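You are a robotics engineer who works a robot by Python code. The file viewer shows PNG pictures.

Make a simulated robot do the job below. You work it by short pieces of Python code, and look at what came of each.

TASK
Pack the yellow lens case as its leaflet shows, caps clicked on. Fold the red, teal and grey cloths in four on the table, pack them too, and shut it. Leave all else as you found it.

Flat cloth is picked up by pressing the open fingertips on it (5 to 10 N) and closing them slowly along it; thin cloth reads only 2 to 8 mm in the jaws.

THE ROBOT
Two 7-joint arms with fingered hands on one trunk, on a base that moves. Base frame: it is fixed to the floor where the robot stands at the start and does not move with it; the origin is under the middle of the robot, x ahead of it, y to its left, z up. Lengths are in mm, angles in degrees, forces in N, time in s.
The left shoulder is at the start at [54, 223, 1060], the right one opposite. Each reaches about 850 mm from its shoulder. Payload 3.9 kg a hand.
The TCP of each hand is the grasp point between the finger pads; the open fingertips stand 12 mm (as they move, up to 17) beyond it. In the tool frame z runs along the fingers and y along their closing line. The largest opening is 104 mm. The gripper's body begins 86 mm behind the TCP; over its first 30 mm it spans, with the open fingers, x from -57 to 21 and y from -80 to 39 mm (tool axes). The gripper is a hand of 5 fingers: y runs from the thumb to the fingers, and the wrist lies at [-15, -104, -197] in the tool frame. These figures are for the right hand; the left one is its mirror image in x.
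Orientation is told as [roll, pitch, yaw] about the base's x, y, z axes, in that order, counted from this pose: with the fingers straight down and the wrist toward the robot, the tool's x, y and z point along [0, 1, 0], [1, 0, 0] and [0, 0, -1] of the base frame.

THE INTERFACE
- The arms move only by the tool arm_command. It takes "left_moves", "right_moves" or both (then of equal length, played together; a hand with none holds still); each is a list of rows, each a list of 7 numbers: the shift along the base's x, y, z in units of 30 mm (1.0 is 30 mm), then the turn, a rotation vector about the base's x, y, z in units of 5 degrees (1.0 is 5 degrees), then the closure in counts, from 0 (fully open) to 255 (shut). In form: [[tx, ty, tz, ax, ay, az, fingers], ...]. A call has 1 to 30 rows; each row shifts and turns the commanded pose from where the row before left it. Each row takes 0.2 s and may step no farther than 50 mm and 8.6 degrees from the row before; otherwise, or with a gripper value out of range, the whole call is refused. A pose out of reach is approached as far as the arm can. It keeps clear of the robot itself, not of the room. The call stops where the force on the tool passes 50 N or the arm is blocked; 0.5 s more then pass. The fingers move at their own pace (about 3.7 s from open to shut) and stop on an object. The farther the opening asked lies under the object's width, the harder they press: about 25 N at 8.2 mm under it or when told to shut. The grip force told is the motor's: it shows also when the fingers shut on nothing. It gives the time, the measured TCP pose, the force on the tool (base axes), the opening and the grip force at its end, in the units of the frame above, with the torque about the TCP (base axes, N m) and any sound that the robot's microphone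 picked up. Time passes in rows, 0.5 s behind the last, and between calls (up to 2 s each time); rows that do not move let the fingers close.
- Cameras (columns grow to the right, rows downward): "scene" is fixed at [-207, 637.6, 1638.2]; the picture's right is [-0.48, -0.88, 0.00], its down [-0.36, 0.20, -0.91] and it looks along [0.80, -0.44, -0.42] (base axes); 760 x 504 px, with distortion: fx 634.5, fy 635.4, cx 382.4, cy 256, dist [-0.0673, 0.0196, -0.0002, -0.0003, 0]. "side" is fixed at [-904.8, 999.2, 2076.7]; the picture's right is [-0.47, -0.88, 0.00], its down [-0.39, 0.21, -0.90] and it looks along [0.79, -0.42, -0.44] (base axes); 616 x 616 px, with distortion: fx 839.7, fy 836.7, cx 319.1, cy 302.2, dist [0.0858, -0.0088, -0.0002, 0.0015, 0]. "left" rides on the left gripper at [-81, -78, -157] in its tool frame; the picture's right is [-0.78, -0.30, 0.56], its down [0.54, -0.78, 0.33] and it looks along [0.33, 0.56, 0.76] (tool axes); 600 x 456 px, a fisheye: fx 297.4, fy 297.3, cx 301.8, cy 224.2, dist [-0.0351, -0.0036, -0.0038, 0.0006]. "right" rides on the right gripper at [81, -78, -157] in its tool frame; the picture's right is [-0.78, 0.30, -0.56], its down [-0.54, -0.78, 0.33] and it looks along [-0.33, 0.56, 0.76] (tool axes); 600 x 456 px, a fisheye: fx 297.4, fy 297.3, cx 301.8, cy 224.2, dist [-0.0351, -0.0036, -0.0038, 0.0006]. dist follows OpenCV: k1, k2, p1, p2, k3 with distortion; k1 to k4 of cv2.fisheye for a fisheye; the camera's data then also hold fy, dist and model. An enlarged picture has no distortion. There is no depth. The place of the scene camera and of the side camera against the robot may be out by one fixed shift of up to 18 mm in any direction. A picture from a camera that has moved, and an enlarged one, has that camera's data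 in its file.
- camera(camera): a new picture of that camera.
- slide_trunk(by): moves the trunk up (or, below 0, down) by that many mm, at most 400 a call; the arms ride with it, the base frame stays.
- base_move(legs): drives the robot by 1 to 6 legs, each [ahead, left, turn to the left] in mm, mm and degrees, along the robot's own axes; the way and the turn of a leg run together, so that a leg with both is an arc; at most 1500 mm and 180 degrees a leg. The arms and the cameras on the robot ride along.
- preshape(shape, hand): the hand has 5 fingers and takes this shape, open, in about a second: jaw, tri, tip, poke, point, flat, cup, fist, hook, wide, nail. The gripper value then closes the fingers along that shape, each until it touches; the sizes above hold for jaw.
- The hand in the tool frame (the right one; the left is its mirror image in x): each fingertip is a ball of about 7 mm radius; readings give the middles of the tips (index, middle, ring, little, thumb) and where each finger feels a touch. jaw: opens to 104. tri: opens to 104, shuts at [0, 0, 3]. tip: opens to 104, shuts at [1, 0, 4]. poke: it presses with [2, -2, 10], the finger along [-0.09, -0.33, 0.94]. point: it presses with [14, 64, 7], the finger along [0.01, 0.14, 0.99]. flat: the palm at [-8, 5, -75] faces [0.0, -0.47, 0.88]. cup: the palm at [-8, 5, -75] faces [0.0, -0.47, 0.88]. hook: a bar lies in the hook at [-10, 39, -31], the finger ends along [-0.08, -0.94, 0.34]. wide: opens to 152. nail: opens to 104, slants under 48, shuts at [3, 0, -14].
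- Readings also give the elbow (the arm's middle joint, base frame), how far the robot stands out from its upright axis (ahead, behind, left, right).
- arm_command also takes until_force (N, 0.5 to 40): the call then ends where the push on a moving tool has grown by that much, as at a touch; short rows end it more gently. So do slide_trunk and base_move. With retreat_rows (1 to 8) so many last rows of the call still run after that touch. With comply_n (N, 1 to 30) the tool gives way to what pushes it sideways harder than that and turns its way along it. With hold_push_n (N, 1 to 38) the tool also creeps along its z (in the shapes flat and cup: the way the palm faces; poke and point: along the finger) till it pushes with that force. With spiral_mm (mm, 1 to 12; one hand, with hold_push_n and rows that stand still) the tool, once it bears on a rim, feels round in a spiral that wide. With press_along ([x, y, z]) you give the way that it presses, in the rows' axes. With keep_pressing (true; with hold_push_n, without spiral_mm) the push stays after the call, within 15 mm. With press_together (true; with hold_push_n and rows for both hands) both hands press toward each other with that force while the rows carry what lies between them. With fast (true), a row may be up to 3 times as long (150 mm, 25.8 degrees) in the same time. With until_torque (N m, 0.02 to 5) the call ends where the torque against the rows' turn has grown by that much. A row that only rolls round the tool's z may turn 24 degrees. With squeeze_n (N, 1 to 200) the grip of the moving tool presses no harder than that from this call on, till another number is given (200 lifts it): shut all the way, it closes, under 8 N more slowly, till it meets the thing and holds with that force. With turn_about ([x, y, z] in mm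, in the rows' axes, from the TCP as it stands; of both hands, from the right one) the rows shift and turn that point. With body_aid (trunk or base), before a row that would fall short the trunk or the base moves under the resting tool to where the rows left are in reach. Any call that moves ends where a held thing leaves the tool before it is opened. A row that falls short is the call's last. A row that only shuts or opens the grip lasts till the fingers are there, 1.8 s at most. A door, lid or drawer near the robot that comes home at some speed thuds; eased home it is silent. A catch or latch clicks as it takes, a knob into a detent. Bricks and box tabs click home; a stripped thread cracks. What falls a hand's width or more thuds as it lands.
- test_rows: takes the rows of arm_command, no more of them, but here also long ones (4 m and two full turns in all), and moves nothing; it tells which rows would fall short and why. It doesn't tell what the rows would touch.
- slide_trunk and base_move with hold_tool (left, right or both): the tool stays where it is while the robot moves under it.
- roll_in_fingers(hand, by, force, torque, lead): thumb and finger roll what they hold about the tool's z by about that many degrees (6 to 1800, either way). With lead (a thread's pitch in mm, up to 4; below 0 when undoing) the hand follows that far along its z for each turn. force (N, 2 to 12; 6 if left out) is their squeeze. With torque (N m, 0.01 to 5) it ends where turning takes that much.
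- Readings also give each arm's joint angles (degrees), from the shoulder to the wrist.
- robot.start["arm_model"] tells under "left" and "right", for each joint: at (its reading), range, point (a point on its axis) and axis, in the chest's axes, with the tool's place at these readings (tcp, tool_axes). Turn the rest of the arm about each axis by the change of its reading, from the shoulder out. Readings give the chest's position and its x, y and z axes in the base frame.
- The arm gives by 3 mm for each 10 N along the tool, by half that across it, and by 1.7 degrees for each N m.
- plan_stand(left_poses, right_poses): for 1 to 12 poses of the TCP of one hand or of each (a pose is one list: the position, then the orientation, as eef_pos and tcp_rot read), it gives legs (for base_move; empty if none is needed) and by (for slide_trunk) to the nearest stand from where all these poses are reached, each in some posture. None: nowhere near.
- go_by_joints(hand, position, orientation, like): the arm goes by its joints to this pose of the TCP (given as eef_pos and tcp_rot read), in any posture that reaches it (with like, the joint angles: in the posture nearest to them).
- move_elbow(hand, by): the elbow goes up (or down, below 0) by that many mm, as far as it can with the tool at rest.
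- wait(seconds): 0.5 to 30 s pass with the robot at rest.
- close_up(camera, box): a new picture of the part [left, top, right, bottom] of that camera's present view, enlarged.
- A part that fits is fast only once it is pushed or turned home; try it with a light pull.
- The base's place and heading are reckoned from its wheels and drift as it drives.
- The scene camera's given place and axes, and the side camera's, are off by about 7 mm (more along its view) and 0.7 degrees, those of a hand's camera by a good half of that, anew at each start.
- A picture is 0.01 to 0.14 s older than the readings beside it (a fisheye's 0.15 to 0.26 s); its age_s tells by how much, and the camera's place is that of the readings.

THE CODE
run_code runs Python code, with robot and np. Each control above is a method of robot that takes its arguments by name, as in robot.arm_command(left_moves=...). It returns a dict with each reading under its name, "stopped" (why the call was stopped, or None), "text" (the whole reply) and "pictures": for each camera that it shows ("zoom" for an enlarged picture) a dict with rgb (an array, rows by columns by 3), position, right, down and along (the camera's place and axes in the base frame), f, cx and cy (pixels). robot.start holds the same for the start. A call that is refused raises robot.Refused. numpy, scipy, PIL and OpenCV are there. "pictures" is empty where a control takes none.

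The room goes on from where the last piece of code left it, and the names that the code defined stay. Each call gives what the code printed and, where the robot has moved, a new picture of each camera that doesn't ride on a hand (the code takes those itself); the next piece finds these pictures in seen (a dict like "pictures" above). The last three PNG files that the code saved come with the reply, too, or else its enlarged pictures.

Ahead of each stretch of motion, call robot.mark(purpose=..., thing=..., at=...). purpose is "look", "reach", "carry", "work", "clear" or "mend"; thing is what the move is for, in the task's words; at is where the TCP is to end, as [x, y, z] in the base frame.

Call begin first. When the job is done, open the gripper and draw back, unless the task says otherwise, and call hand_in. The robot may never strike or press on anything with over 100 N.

Request:
begin()

```text
The code runs in /workdir/runs/start0.
time: 0.0
left_eef_pos: [454.1, 416.2, 1038.1]
left_tcp_rot: [-0.1, 0.1, 0.0]
left_ft_force: [0.0, 0.0, 0.0]
left_moment: [0.0, 0.0, 0.0]
left_grip_width: 103.6
left_grip_force: 0.1
left_shape: jaw
left_fingertips: [[-5.6, 57.8, 2.8], [11.4, 58.8, 4.0], [28.0, 59.6, -0.2], [42.4, 57.4, -19.2], [0.6, -59.9, 2.5]]
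left_joint angles: [65.1, 63.8, -7.1, 108.7, 69.8, -110.1, 21.1]
left_elbow: [188.0, 516.0, 995.0]
right_eef_pos: [591.6, -120.1, 1091.8]
right_tcp_rot: [0.0, 0.2, 0.1]
right_ft_force: [0.0, 0.0, 0.0]
right_moment: [0.0, 0.0, 0.0]
right_grip_width: 103.6
right_grip_force: 0.1
right_shape: jaw
right_fingertips: [[5.5, 57.7, 2.0], [-10.8, 59.8, 3.9], [-28.7, 58.8, 0.3], [-44.0, 55.8, -18.7], [0.3, -58.6, 1.4]]
right_joint angles: [118.5, 29.0, -76.8, 83.6, 74.5, -92.7, 52.4]
right_elbow: [332.0, -365.0, 1164.0]
trunk travel left (down, up): [-183.0, 208.0]
robot x, y, heading: [2.1, 0.7, 0.3]
stands out: [670.0, 420.0, 590.0, 440.0]
chest position: [16.9, 1.3, 1065.3]
chest axes: [[0.9877, -0.0002, -0.1566], [0.0, 1.0, -0.0012], [0.1566, 0.0012, 0.9877]]
at 0 s; pictures: scene, side
```

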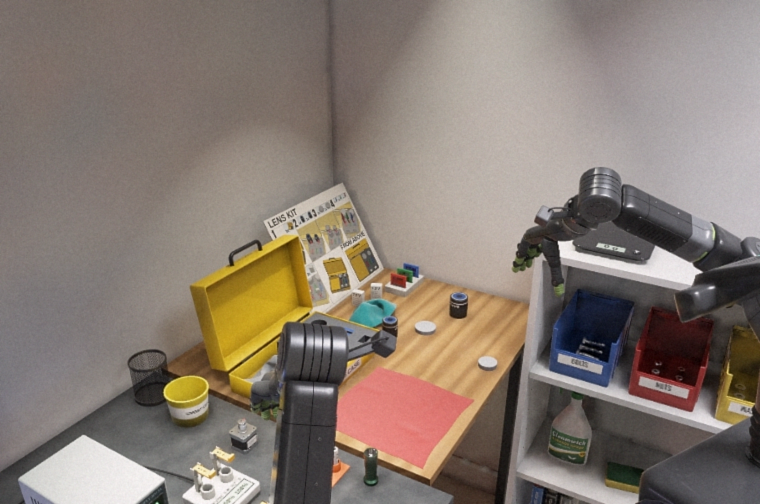

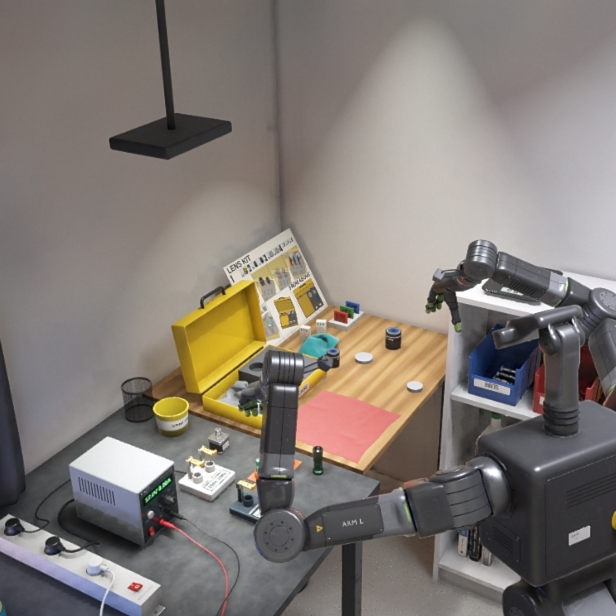

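```python
from PIL import Image
import cv2, json
def save(p,name,scale=1):
    im=Image.fromarray(p['rgb'])
    if scale!=1: im=im.resize((int(im.width*scale),int(im.height*scale)),Image.LANCZOS)
    im.save(name)
r=robot.camera(camera='left'); pl=r['pictures']['left']; save(pl,'l.png',2)
r=robot.camera(camera='right'); pr=r['pictures']['right']; save(pr,'r.png',2)
r=robot.close_up(camera='scene',box=[255,175,395,315]); save(r['pictures']['zoom'],'z.png')
print({k:v for k,v in pl.items() if k!='rgb'})
print({k:(v if k!='rgb' else v.shape) for k,v in r['pictures']['zoom'].items()})
print(robot.start['arm_model'])
print(robot.start.keys())
```

```text
{'position': array([ 376.3,  335.4, 1194.8]), 'right': array([-0.2959, -0.7772, -0.5553]), 'down': array([-0.7771,  0.5339, -0.3332]), 'along': array([ 0.5555,  0.3329, -0.762 ]), 'f': 297.4, 'cx': 301.8, 'cy': 224.2, 'fy': 297.3, 'dist': array([-0.0351, -0.0036, -0.0038,  0.0006]), 'model': 'fisheye', 'age_s': 0.199}
{'position': array([-207. ,  637.6, 1638.2]), 'right': array([-0.4833, -0.8754,  0.    ]), 'down': array([-0.3647,  0.2013, -0.9091]), 'along': array([ 0.7959, -0.4394, -0.4166]), 'f': 2282.2, 'cx': 587.1, 'cy': 291.9, 'age_s': 0.067, 'rgb': (505, 760, 3)}
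{'left': {'at': [65.13, 63.78, -7.1, 108.67, 69.81, -110.08, 21.14], 'range': [[-66.0, 170.0], [-23.0, 147.0], [-147.0, 147.0], [2.0, 144.0], [-164.0, 164.0], [-115.0, 115.0], [-172.0, 172.0]], 'point': [[37.9, 152.2, 0.6], [37.9, 221.7, 0.7], [77.3, 309.9, -17.4], [179.6, 514.6, -42.5], [225.4, 498.4, 43.5], [299.6, 428.5, 222.1], [339.2, 428.5, 183.9]], 'axis': [[0.0002, -1.0, -0.0012], [0.4189, -0.001, 0.908], [-0.401, -0.8974, 0.184], [0.7567, -0.4377, -0.4857], [-0.3608, 0.34, -0.8685], [-0.2506, -0.9323, -0.2609], [-0.7199, -0.0007, 0.6941]], 'slides': [False, False, False, False, False, False, False], 'tcp': [433.7, 413.7, 43.7], 'tool_axes': [[0.0003, 1.0, 0.0013], [0.9876, -0.0005, 0.1572], [0.1572, 0.0013, -0.9876]]}, 'right': {'at': [118.53, 28.99, -76.8, 83.61, 74.55, -92.71, 52.43], 'range': [[-66.0, 170.0], [-23.0, 147.0], [-147.0, 147.0], [2.0, 144.0], [-164.0, 164.0], [-115.0, 115.0], [-172.0, 172.0]], 'point': [[37.9, -154.9, 0.2], [38.0, -224.4, 0.1], [113.4, -272.0, 41.3], [295.6, -366.3, 145.8], [347.7, -301.2, 198.8], [427.5, -138.4, 295.8], [467.0, -138.2, 257.6]], 'axis': [[0.0002, -1.0, -0.0012], [0.4793, 0.0012, -0.8776], [0.7677, -0.4851, 0.4186], [-0.5638, -0.2009, 0.8011], [0.3881, 0.7918, 0.4716], [0.5525, -0.6095, 0.5686], [0.7184, 0.0024, -0.6956]], 'slides': [False, False, False, False, False, False, False], 'tcp': [561.3, -122.8, 117.2], 'tool_axes': [[-0.0019, 1.0, 0.0014], [0.9879, 0.0017, 0.1552], [0.1551, 0.0017, -0.9879]]}}
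dict_keys(['stopped', 'text', 'time', 'left_eef_pos', 'left_tcp_rot', 'left_ft_force', 'left_moment', 'left_grip_width', 'left_grip_force', 'left_shape', 'left_fingertips', 'left_joint angles', 'left_elbow', 'right_eef_pos', 'right_tcp_rot', 'right_ft_force', 'right_moment', 'right_grip_width', 'right_grip_force', 'right_shape', 'right_fingertips', 'right_joint angles', 'right_elbow', 'trunk travel left (down, up)', 'robot x, y, heading', 'stands out', 'chest position', 'chest axes', 'pictures', 'arm_model'])
at 0 s; pictures: l.png, r.png, z.png
```

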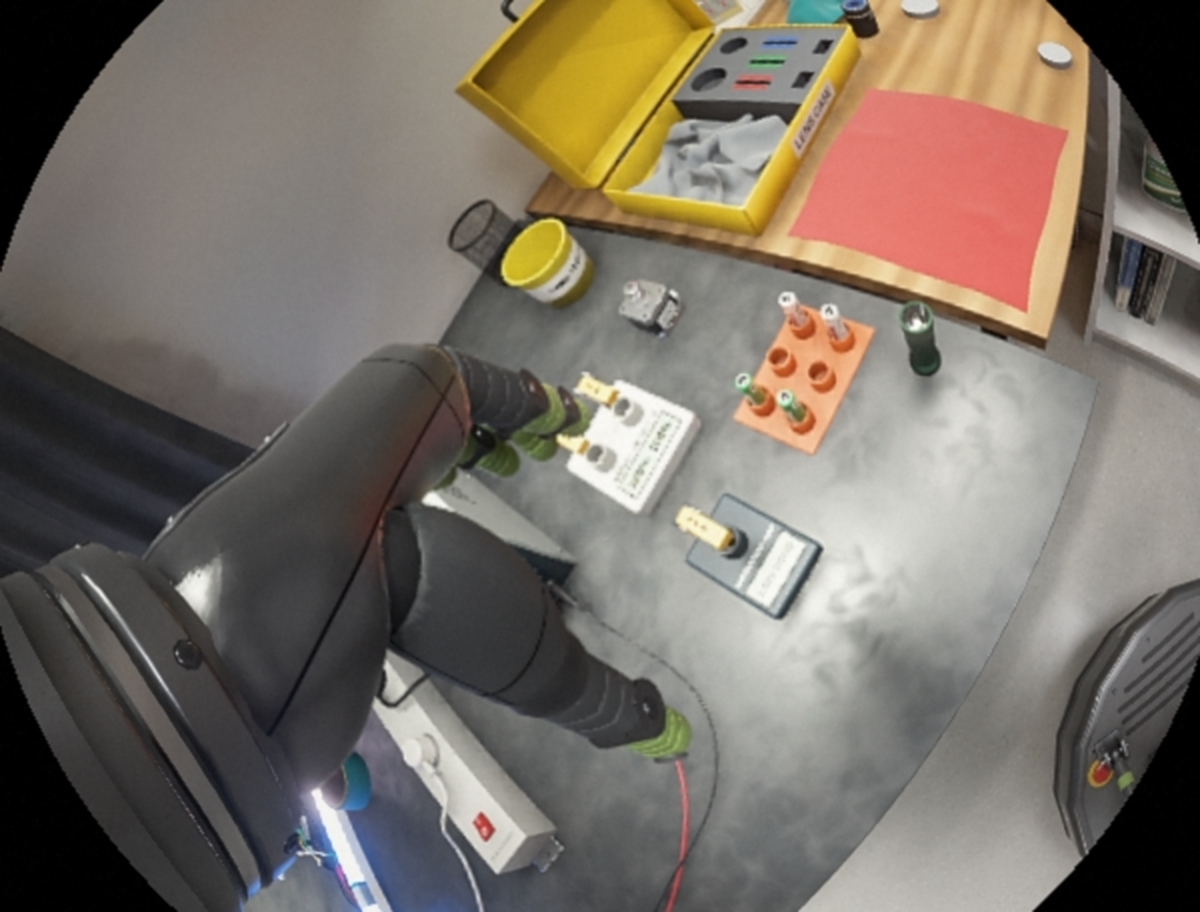

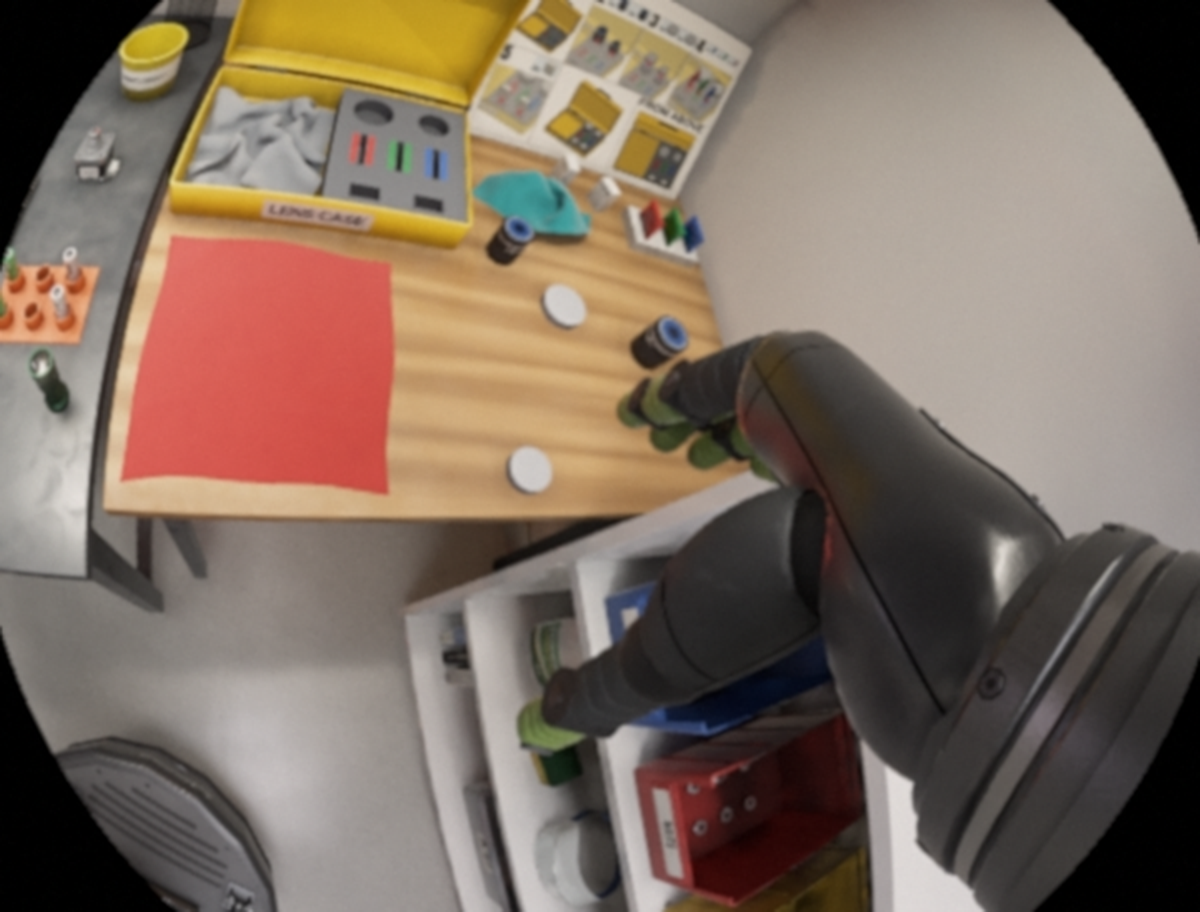

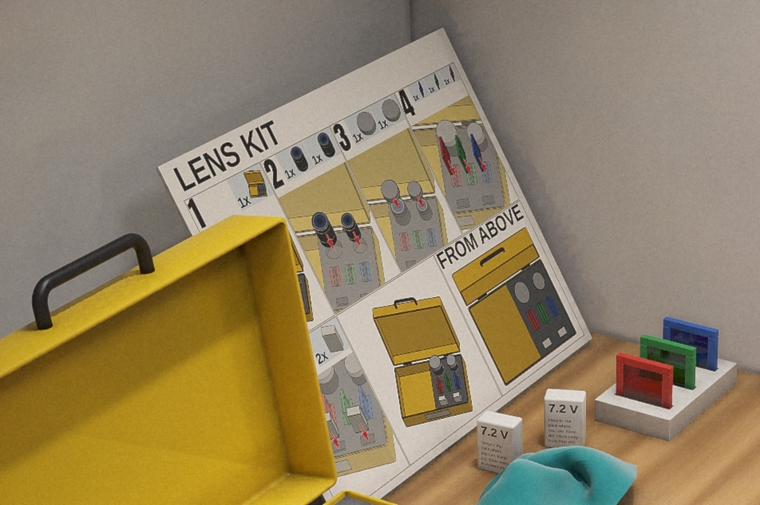

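```python
def zoom(cam,box,name=None,scale=1):
    r=robot.close_up(camera=cam,box=box); p=r['pictures']['zoom']
    if name: save(p,name,scale)
    return p
z1=zoom('scene',[283,180,363,245],'z1.png',1.6)
z2=zoom('scene',[300,235,390,305],'z2.png',1.6)
z3=zoom('right',[230,0,390,110],'z3.png',2)
```

```text
at 0 s; pictures: z1.png, z2.png, z3.png
```

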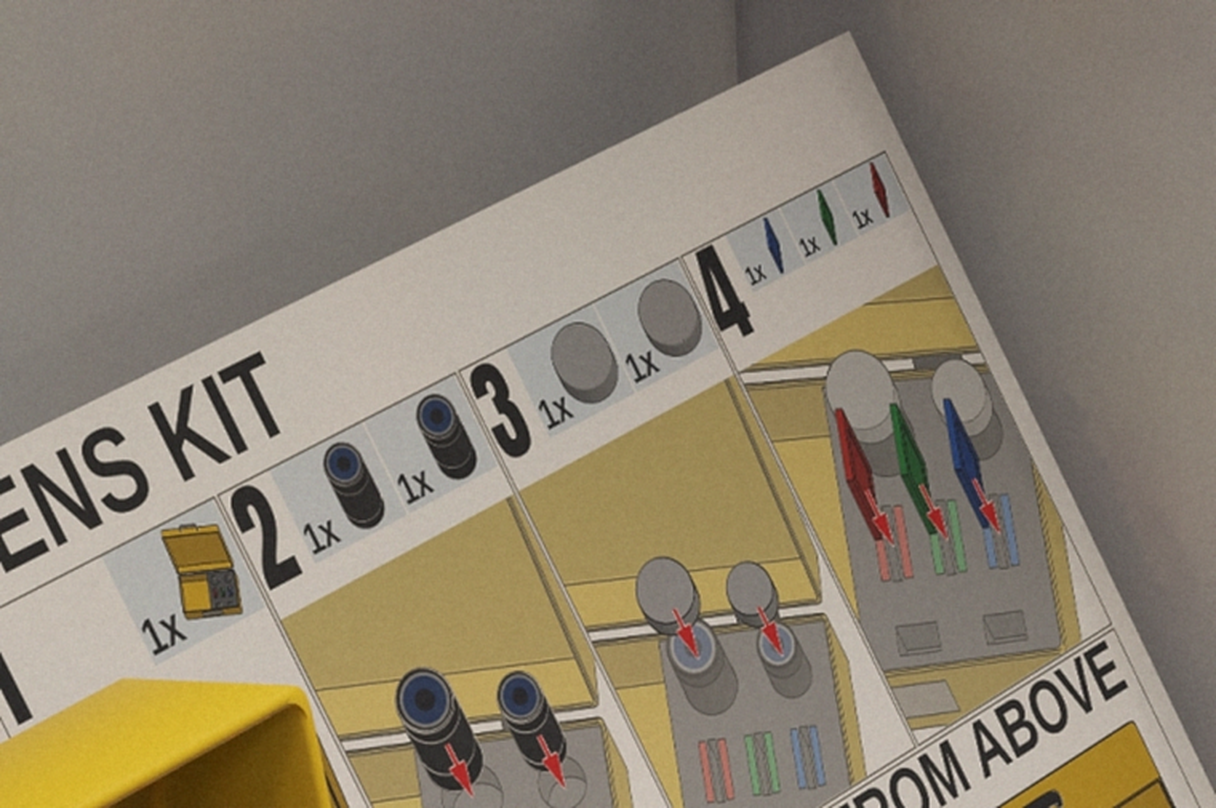

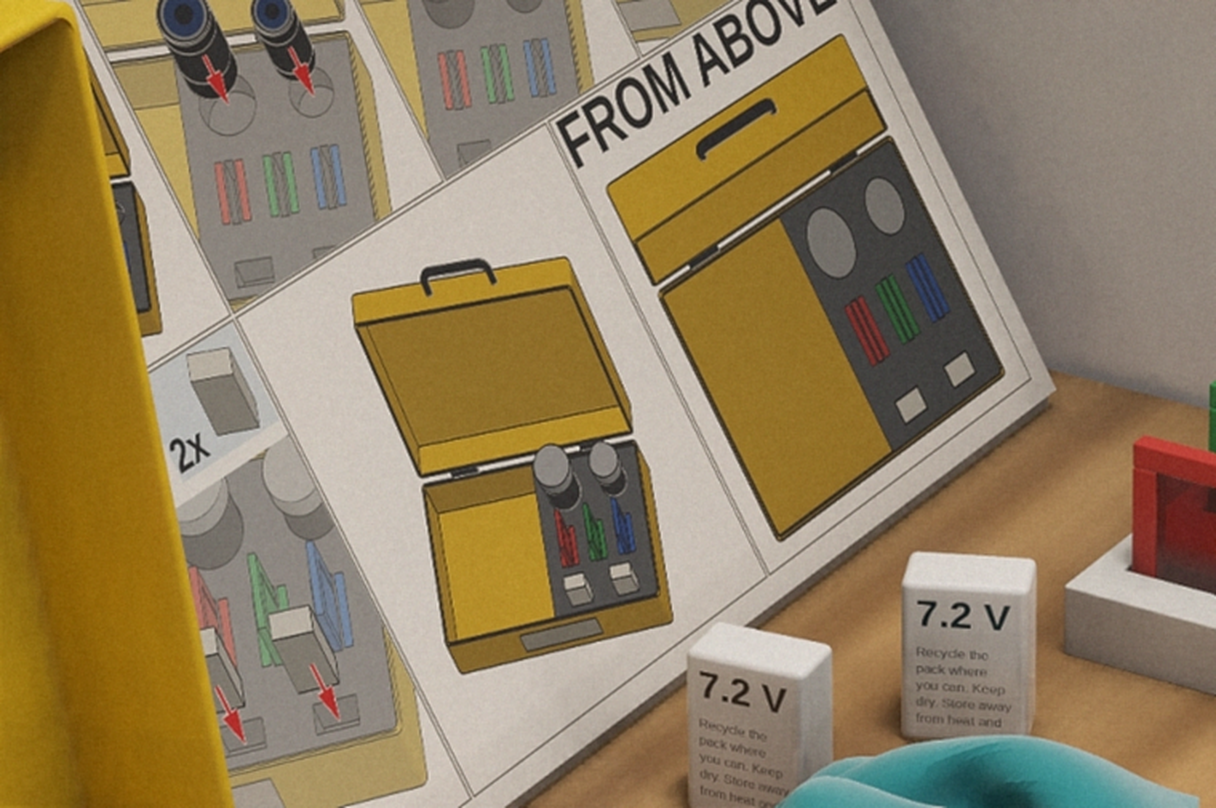

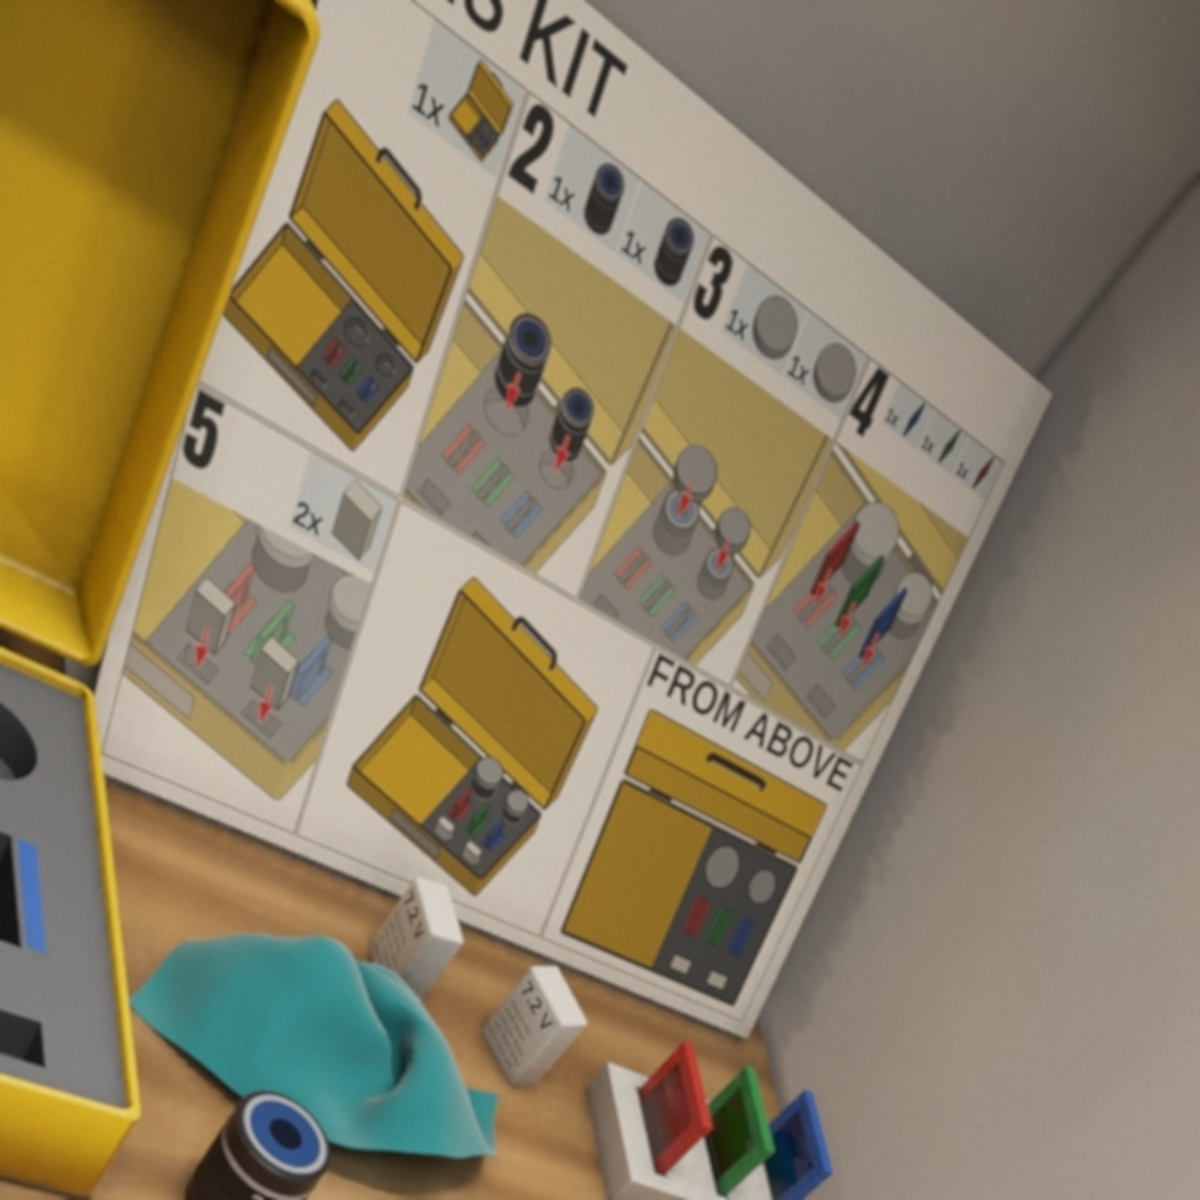

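```python
z1=zoom('scene',[340,255,500,380],'z1.png',1.6)
z2=zoom('scene',[220,330,480,500],'z2.png',1.6)
z3=zoom('side',[170,270,450,480],'z3.png',2)
for k in ['scene','side']:
    print({a:b for a,b in robot.start['pictures'][k].items() if a!='rgb'})
print({a:b for a,b in pr.items() if a!='rgb'})
```

```text
{'position': array([-207. ,  637.6, 1638.2]), 'right': array([-0.4833, -0.8754,  0.    ]), 'down': array([-0.3647,  0.2013, -0.9091]), 'along': array([ 0.7959, -0.4394, -0.4166]), 'f': 634.5, 'cx': 382.4, 'cy': 256.0, 'fy': 635.4, 'dist': array([-0.0673,  0.0196, -0.0002, -0.0003,  0.    ]), 'model': 'radial', 'age_s': 0.067}
{'position': array([-904.8,  999.2, 2076.7]), 'right': array([-0.4696, -0.8829,  0.    ]), 'down': array([-0.3915,  0.2083, -0.8963]), 'along': array([ 0.7913, -0.4209, -0.4435]), 'f': 839.7, 'cx': 319.1, 'cy': 302.2, 'fy': 836.7, 'dist': array([ 0.0858, -0.0088, -0.0002,  0.0015,  0.    ]), 'model': 'radial', 'age_s': 0.075}
{'position': array([ 513.8,  -38.4, 1248.7]), 'right': array([ 0.2994, -0.7748,  0.5569]), 'down': array([-0.7763, -0.5372, -0.3299]), 'along': array([ 0.5547, -0.3336, -0.7623]), 'f': 297.4, 'cx': 301.8, 'cy': 224.2, 'fy': 297.3, 'dist': array([-0.0351, -0.0036, -0.0038,  0.0006]), 'model': 'fisheye', 'age_s': 0.155}
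at 0 s; pictures: z1.png, z2.png, z3.png
```

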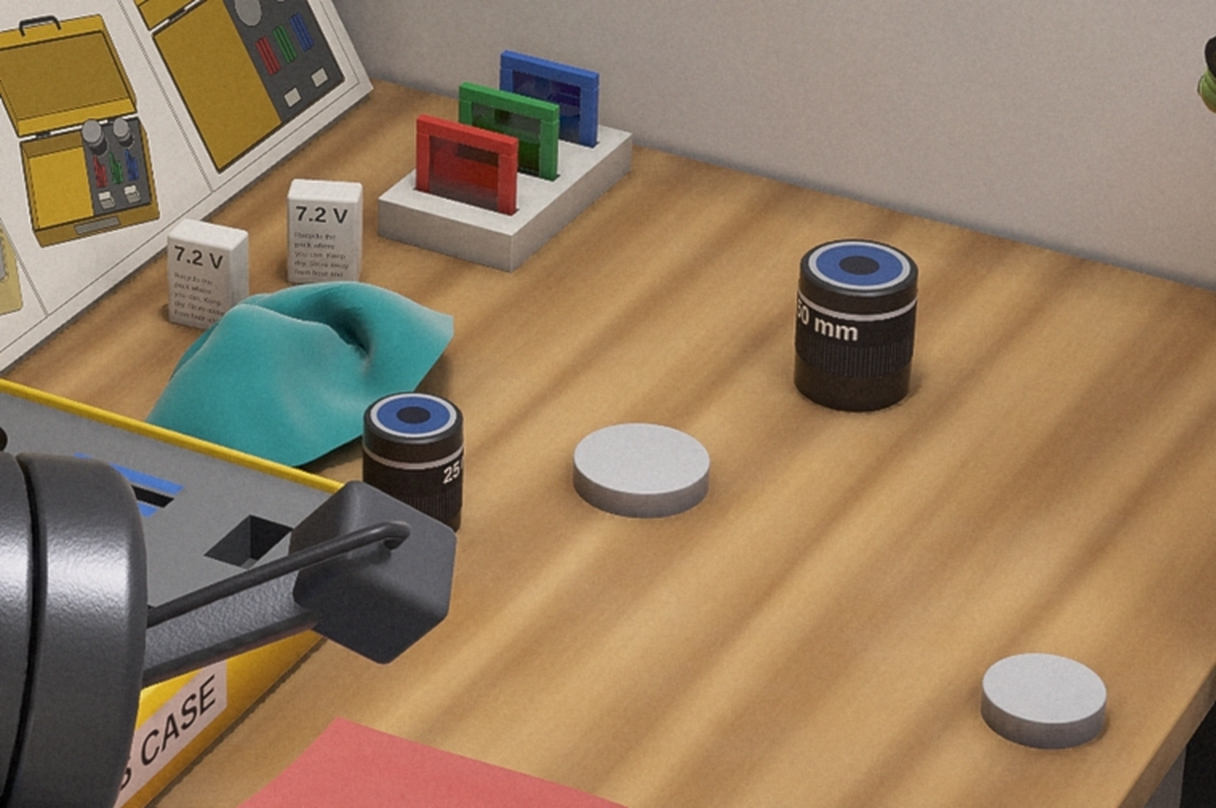

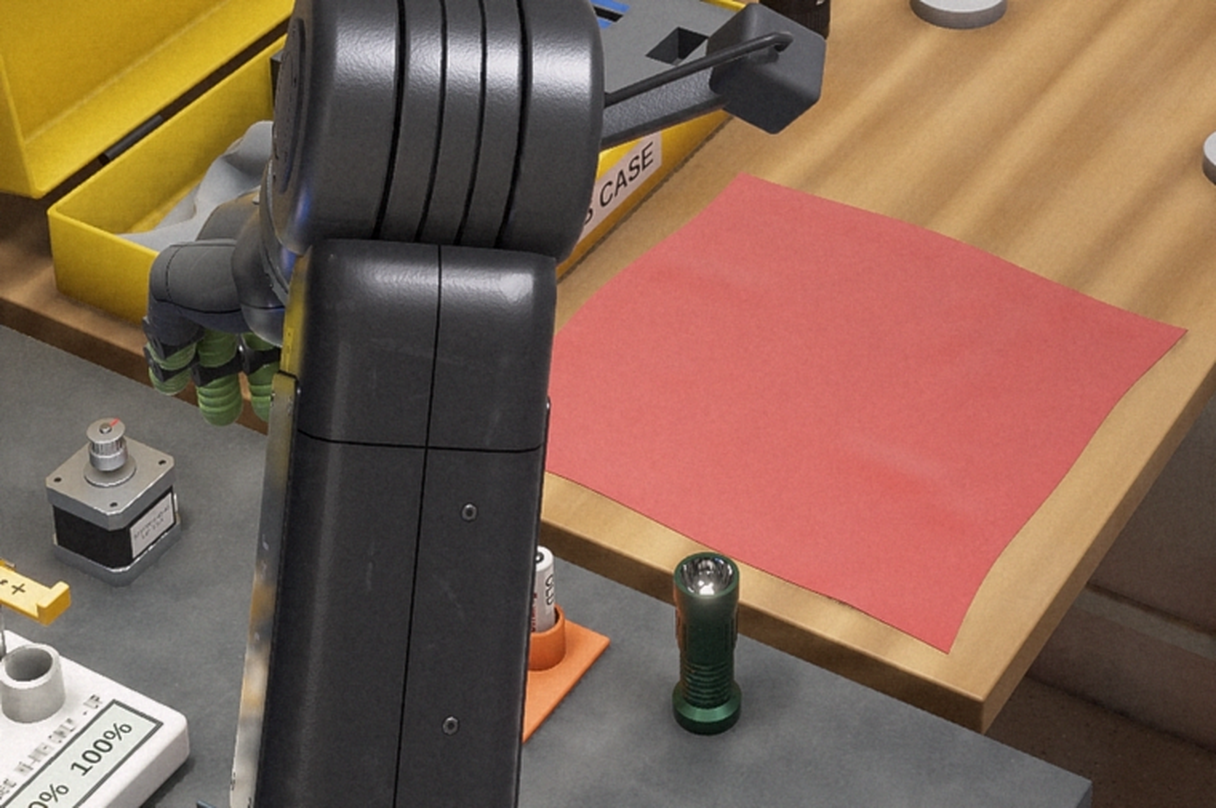

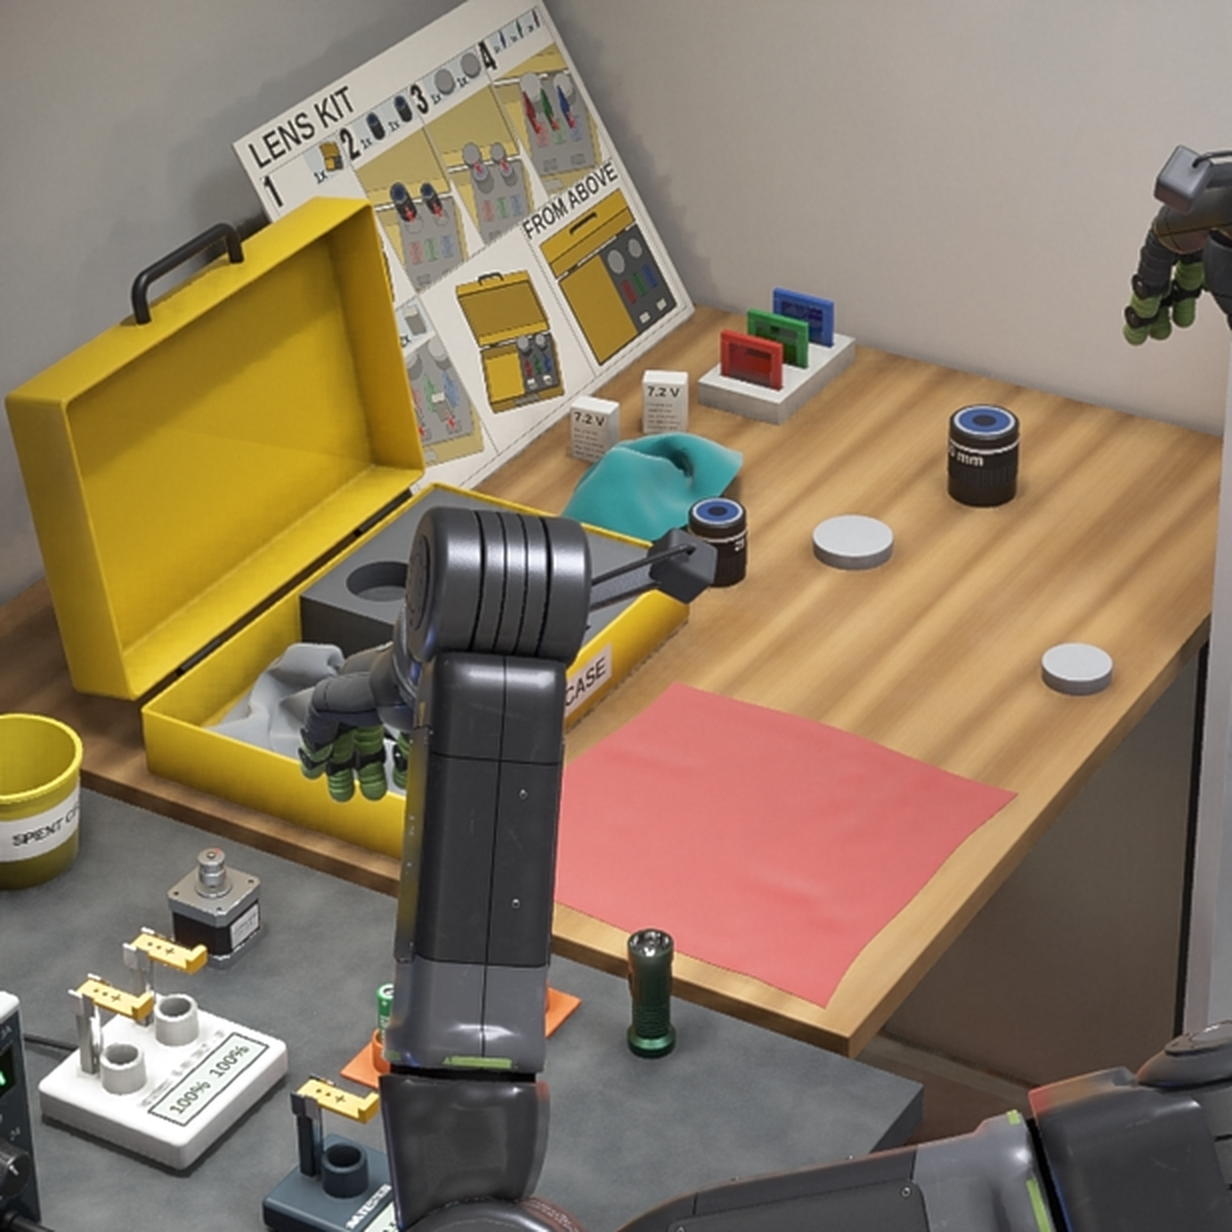

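```python
open('geo.py','w').write('''
import numpy as np, cv2
from PIL import Image, ImageDraw
from scipy.spatial.transform import Rotation as Rot
def Rm(p): return np.array([p['right'],p['down'],p['along']],float).T
def ray(p,u,v):
    fx=p['f']; fy=p.get('fy',fx)
    K=np.array([[fx,0,p['cx']],[0,fy,p['cy']],[0,0,1.]])
    m=p.get('model')
    if m=='fisheye':
        x=(u-p['cx'])/fx; y=(v-p['cy'])/fy; td=np.hypot(x,y); k=p['dist']; t=td
        for i in range(20):
            f=t*(1+k[0]*t**2+k[1]*t**4+k[2]*t**6+k[3]*t**8)-td
            df=1+3*k[0]*t**2+5*k[1]*t**4+7*k[2]*t**6+9*k[3]*t**8
            t-=f/df
        d=np.array([np.sin(t)*x/max(td,1e-9),np.sin(t)*y/max(td,1e-9),np.cos(t)])
    elif m=='radial':
        q=cv2.undistortPoints(np.array([[[u,v]]],float),K,np.array(p['dist'],float))[0,0]; d=np.array([q[0],q[1],1])
    else: d=np.array([(u-p['cx'])/fx,(v-p['cy'])/fy,1])
    d=Rm(p)@d
    return np.array(p['position'],float),d/np.linalg.norm(d)
def proj(p,X):
    X=np.asarray(X,float); sh=X.shape[:-1]; X=X.reshape(-1,3)
    c=(X-p['position'])@np.linalg.inv(Rm(p)).T
    fx=p['f']; fy=p.get('fy',fx); m=p.get('model')
    if m=='fisheye':
        r=np.hypot(c[:,0],c[:,1]); t=np.arctan2(r,c[:,2]); k=p['dist']
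        td=t*(1+k[0]*t**2+k[1]*t**4+k[2]*t**6+k[3]*t**8)
        x=c[:,0]/np.maximum(r,1e-9)*td; y=c[:,1]/np.maximum(r,1e-9)*td
    else:
        x=c[:,0]/c[:,2]; y=c[:,1]/c[:,2]
        if m=='radial':
            k1,k2,p1,p2,k3=p['dist']; r2=x*x+y*y; s=1+k1*r2+k2*r2**2+k3*r2**3
            x,y=x*s+2*p1*x*y+p2*(r2+2*x*x),y*s+p1*(r2+2*y*y)+2*p2*x*y
    return np.stack([x*fx+p['cx'],y*fy+p['cy']],-1).reshape(sh+(2,))
def onz(p,u,v,z):
    o,d=ray(p,u,v); return o+d*(z-o[2])/d[2]
def tri(*obs):
    A=np.zeros((3,3)); b=np.zeros(3); rs=[]
    for p,u,v in obs:
        o,d=ray(p,u,v); M=np.eye(3)-np.outer(d,d); A+=M; b+=M@o; rs.append((o,M))
    X=np.linalg.solve(A,b)
    return X.round(1),[round(float(np.linalg.norm(M@(X-o))),1) for o,M in rs]
def scaled(p,s):
    q=dict(p); q['f']=p['f']*s; q['fy']=p.get('fy',p['f'])*s; q['cx']=(p['cx']+.5)*s-.5; q['cy']=(p['cy']+.5)*s-.5
    im=Image.fromarray(p['rgb']); q['rgb']=np.array(im.resize((int(im.width*s),int(im.height*s)),Image.LANCZOS)); return q
R0=np.array([[0,1,0],[1,0,0],[0,0,-1]],float).T
def rpy2R(rpy): return Rot.from_euler('xyz',rpy,degrees=True).as_matrix()@R0
def R2rpy(R): return Rot.from_matrix(R@R0.T).as_euler('xyz',degrees=True)
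def ortho(p,xr,yr,z,res=1.0,grid=50):
    # top view: up = +x, left = +y
    xs=np.arange(xr[1],xr[0],-res); ys=np.arange(yr[1],yr[0],-res)
    X,Y=np.meshgrid(xs,ys,indexing='ij'); uv=proj(p,np.stack([X,Y,np.full_like(X,z)],-1)).astype(np.float32)
    im=cv2.remap(p['rgb'],uv[...,0],uv[...,1],cv2.INTER_CUBIC)
    im=Image.fromarray(im); 
    if grid:
        d=ImageDraw.Draw(im,'RGBA')
        for x in np.arange(np.ceil(xr[0]/grid)*grid,xr[1],grid):
            r=(xr[1]-x)/res; d.line([(0,r),(im.width,r)],fill=(255,255,255,70)); d.text((2,r),str(int(x)),fill=(0,0,255,255))
        for y in np.arange(np.ceil(yr[0]/grid)*grid,yr[1],grid):
            c=(yr[1]-y)/res; d.line([(c,0),(c,im.height)],fill=(255,255,255,70)); d.text((c+2,2),str(int(y)),fill=(0,0,255,255))
    return im
''')
exec(open('geo.py').read())
np.set_printoptions(suppress=True,precision=1,linewidth=150)
S1=scaled(z1,1.6);S2=scaled(z2,1.6);D1=scaled(z3,2)
R1=scaled(zoom('right',[220,60,380,220]),2); save(R1,'a.png')
R2=scaled(zoom('right',[70,10,250,150]),2); save(R2,'b.png')
L1=scaled(zoom('left',[290,0,450,130]),2); save(L1,'c.png')
```

```text
at 0 s; pictures: a.png, b.png, c.png
```

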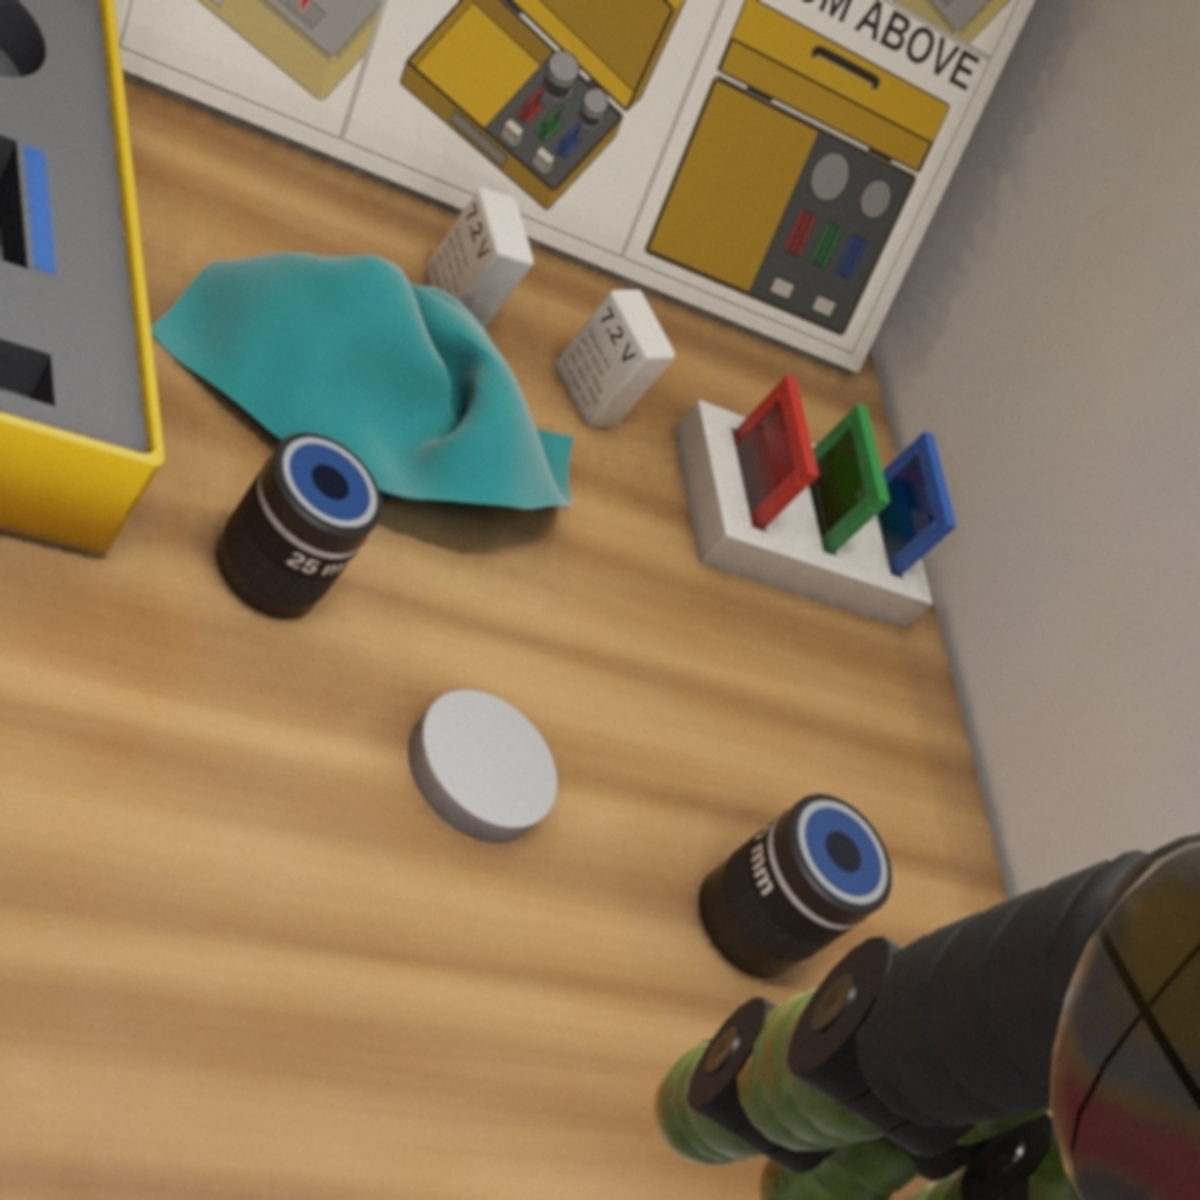

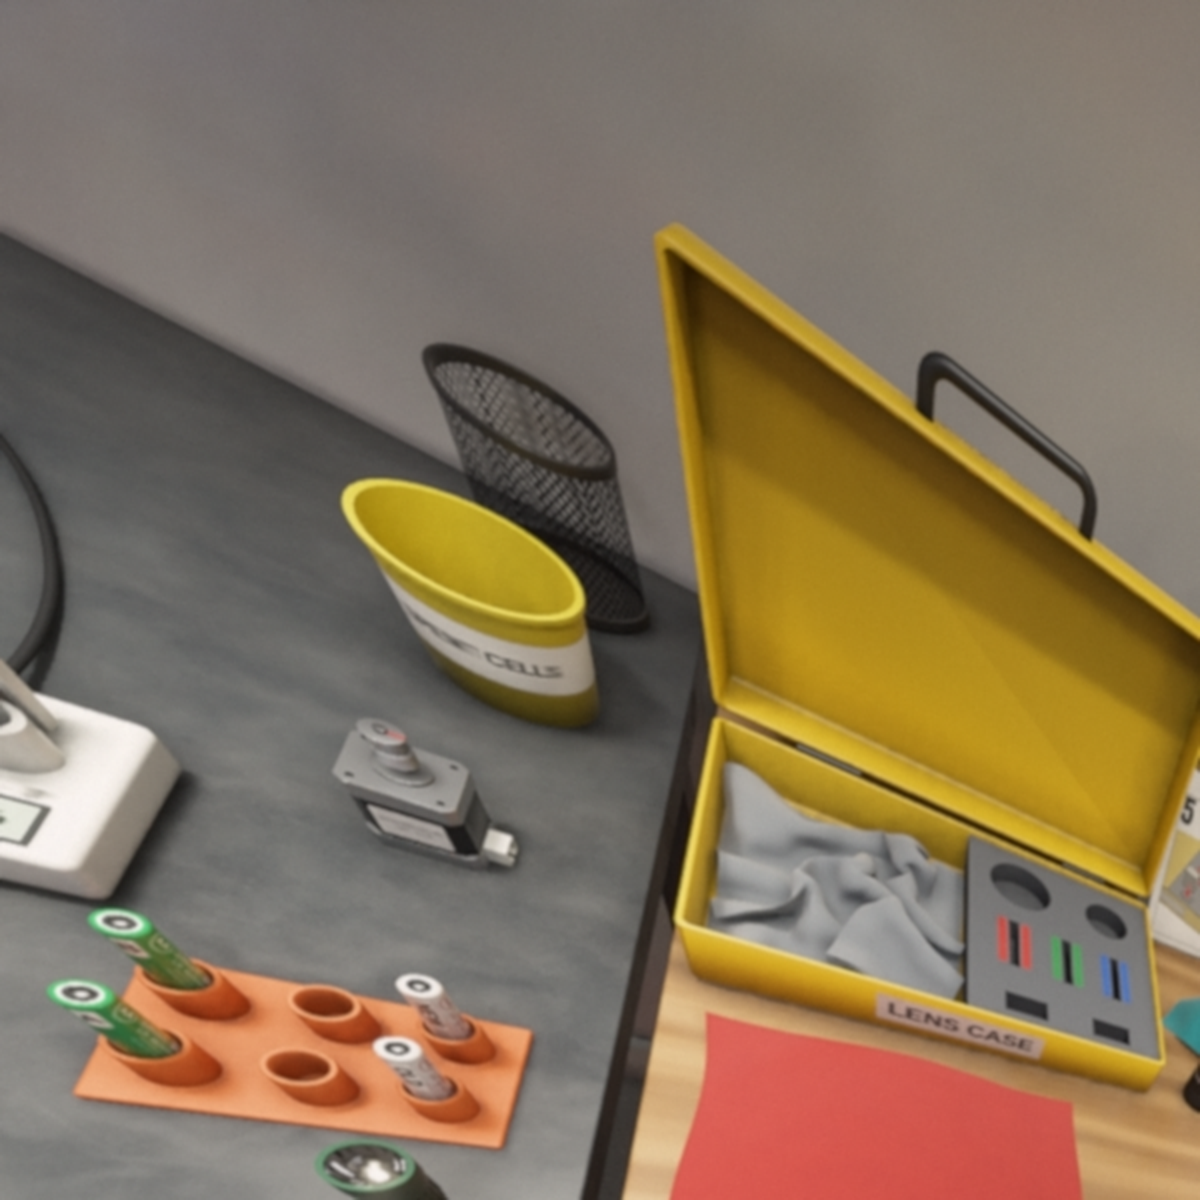

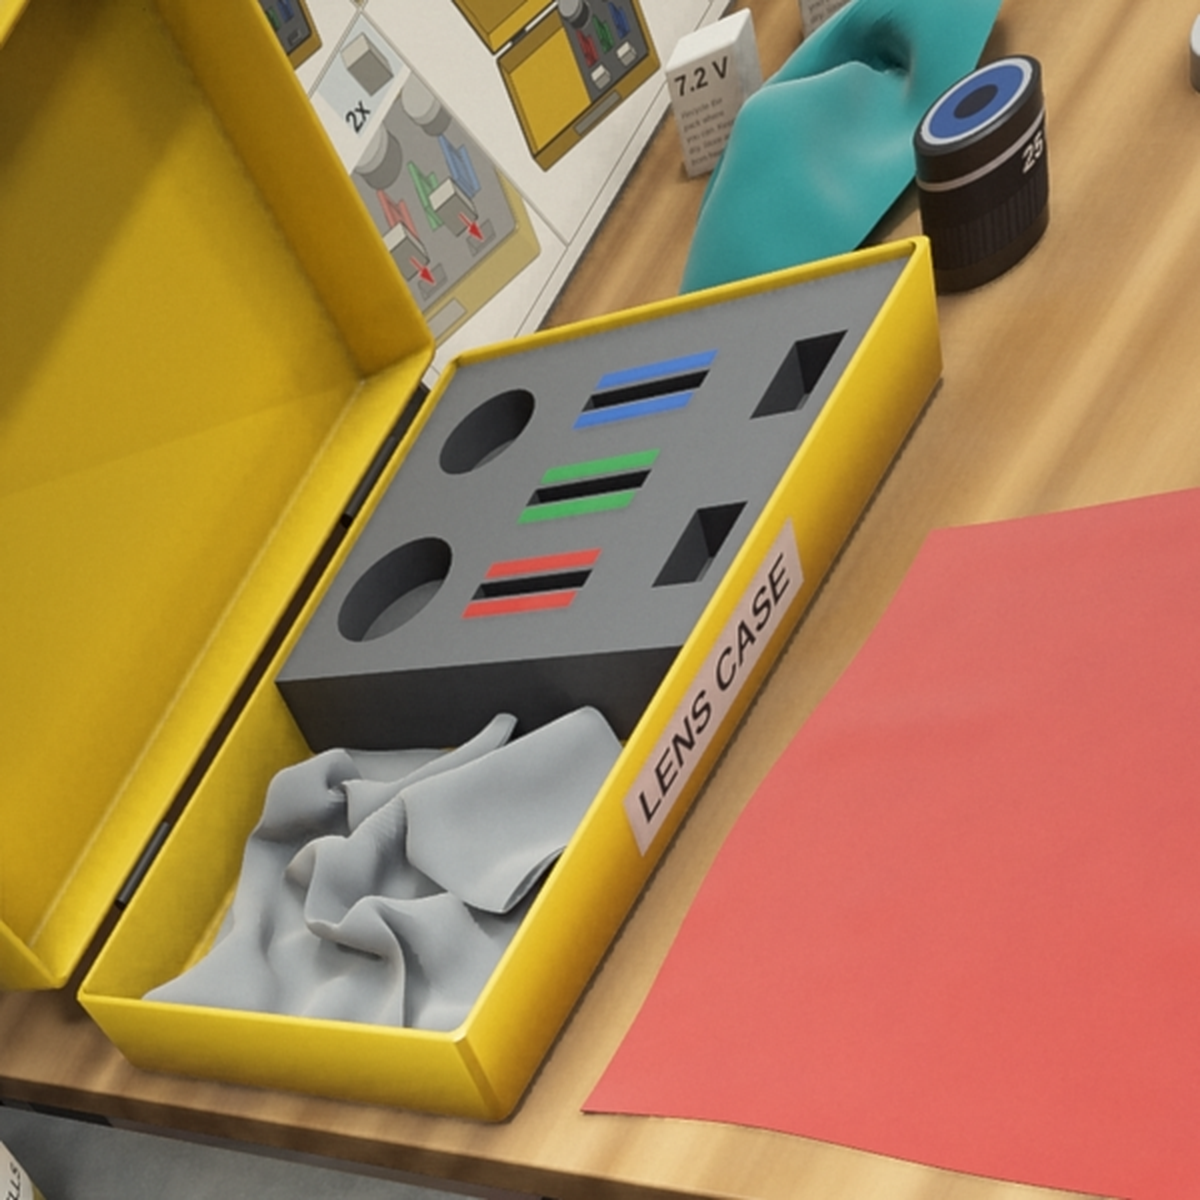

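```python
PL=scaled(pl,2); PR=scaled(pr,2)
print('lens25 top',tri((R1,331,482),(L1,975,101),(S1,415,414),(D1,717,511)), tri((R1,331,482),(L1,975,101)))
print('lens50 top',tri((R1,843,851),(S1,857,264),(D1,983,419)))
print('capL top',tri((R1,490,759),(S1,641,461),(D1,853,537)))
print('capS top',tri((PR,531,470),(S1,1044,689),(D1,1077,662),(PL,1055,53)))
print('red corner far right',tri((R2,1072,1103),(L1,933,531),(S2,742,173),(D1,677,683)),tri((R2,1072,1103),(L1,933,531)))
print('red corner far left',tri((R2,707,1013),(L1,583,1111)))
print('red near left',tri((PR,122,479),(PL,1027,311),(S2,949,654),(D1,824,1005)),tri((PR,122,479),(PL,1027,311)))
print('red near right',tri((PR,388,493),(PL,1068,131),(S2,1187,330),(D1,1018,794)),tri((PR,388,493),(PL,1068,131)))
print('case FR top',tri((R1,160,461),(L1,927,239)))
print('case FL top',tri((R2,677,921),(L1,460,1039)))
print('case BL top',tri((R2,718,718),(L1,80,996),(D1,143,708)))
print('hole L',tri((R2,1020,886),(L1,396,589)))
print('hole S',tri((R2,1106,921),(L1,487,431)))
print('lid top L',tri((R2,657,241),(D1,70,402),(PL,457,90)))
print('table corner',tri((PR,104,511),(PL,1046,343),(S2,983,702),(D1,850,1040)))
print('filter rack corner',tri((R1,705,560),(S1,513,269),(D1,780,423)))
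print('leaflet corner',tri((R1,857,372),(S1,372,91),(D1,693,314)))
```

```text
lens25 top (array([995. , -43.7, 827.5]), [1.8, 21.2, 4.9, 18.0]) (array([1025.2,  -42.9,  798.2]), [1.0, 1.0])
lens50 top (array([ 945.2, -226.6,  881.9]), [2.6, 9.8, 10.8])
capL top (array([ 948.6, -129.6,  816.7]), [2.2, 8.5, 8.5])
capS top (array([ 784.7, -190.8,  779.6]), [9.4, 5.5, 22.1, 17.9])
red corner far right (array([891. ,  43.9, 779. ]), [2.1, 19.7, 2.0, 16.5]) (array([916.4,  48. , 749. ]), [1.1, 1.1])
red corner far left (array([788.5, 260.8, 750.2]), [0.9, 0.9])
red near left (array([566.6, 124.5, 770. ]), [6.2, 14.9, 3.7, 16.5]) (array([573.4, 132.8, 751.6]), [1.3, 1.3])
red near right (array([689.7, -83.3, 771.2]), [8.8, 17.7, 5.0, 20.5]) (array([700.7, -78.1, 751.1]), [1.5, 1.5])
case FR top (array([983.5,   2. , 797.2]), [1.5, 1.5])
case FL top (array([806.6, 283.8, 798.9]), [1.4, 1.4])
case BL top (array([955.5, 375.6, 822.3]), [5.5, 14.7, 11.9])
hole L (array([1051.9,  192. ,  795.8]), [1.4, 1.4])
hole S (array([1094.9,  125.3,  795.2]), [1.2, 1.2])
lid top L (array([ 993.2,  402.9, 1019.8]), [10.4, 20.5, 23.8])
table corner (array([536.9, 126.2, 766.4]), [5.0, 17.4, 1.6, 17.4])
filter rack corner (array([1105.3, -165.1,  817.3]), [3.1, 7.7, 9.3])
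leaflet corner (array([1282. , -192.8,  816.8]), [8.5, 4.7, 11.0])
at 0 s; pictures: none, as the robot has not moved
```

```python
ortho(pr,(200,1400),(-700,500),750,res=1.0,grid=100).save('a.png')
ortho(pl,(200,1400),(-400,800),750,res=1.0,grid=100).save('b.png')
ortho(pr,(-400,1000),(-900,500),0,res=1.2,grid=100).save('c.png')
```

```text
at 0 s; pictures: a.png, b.png, c.png
```

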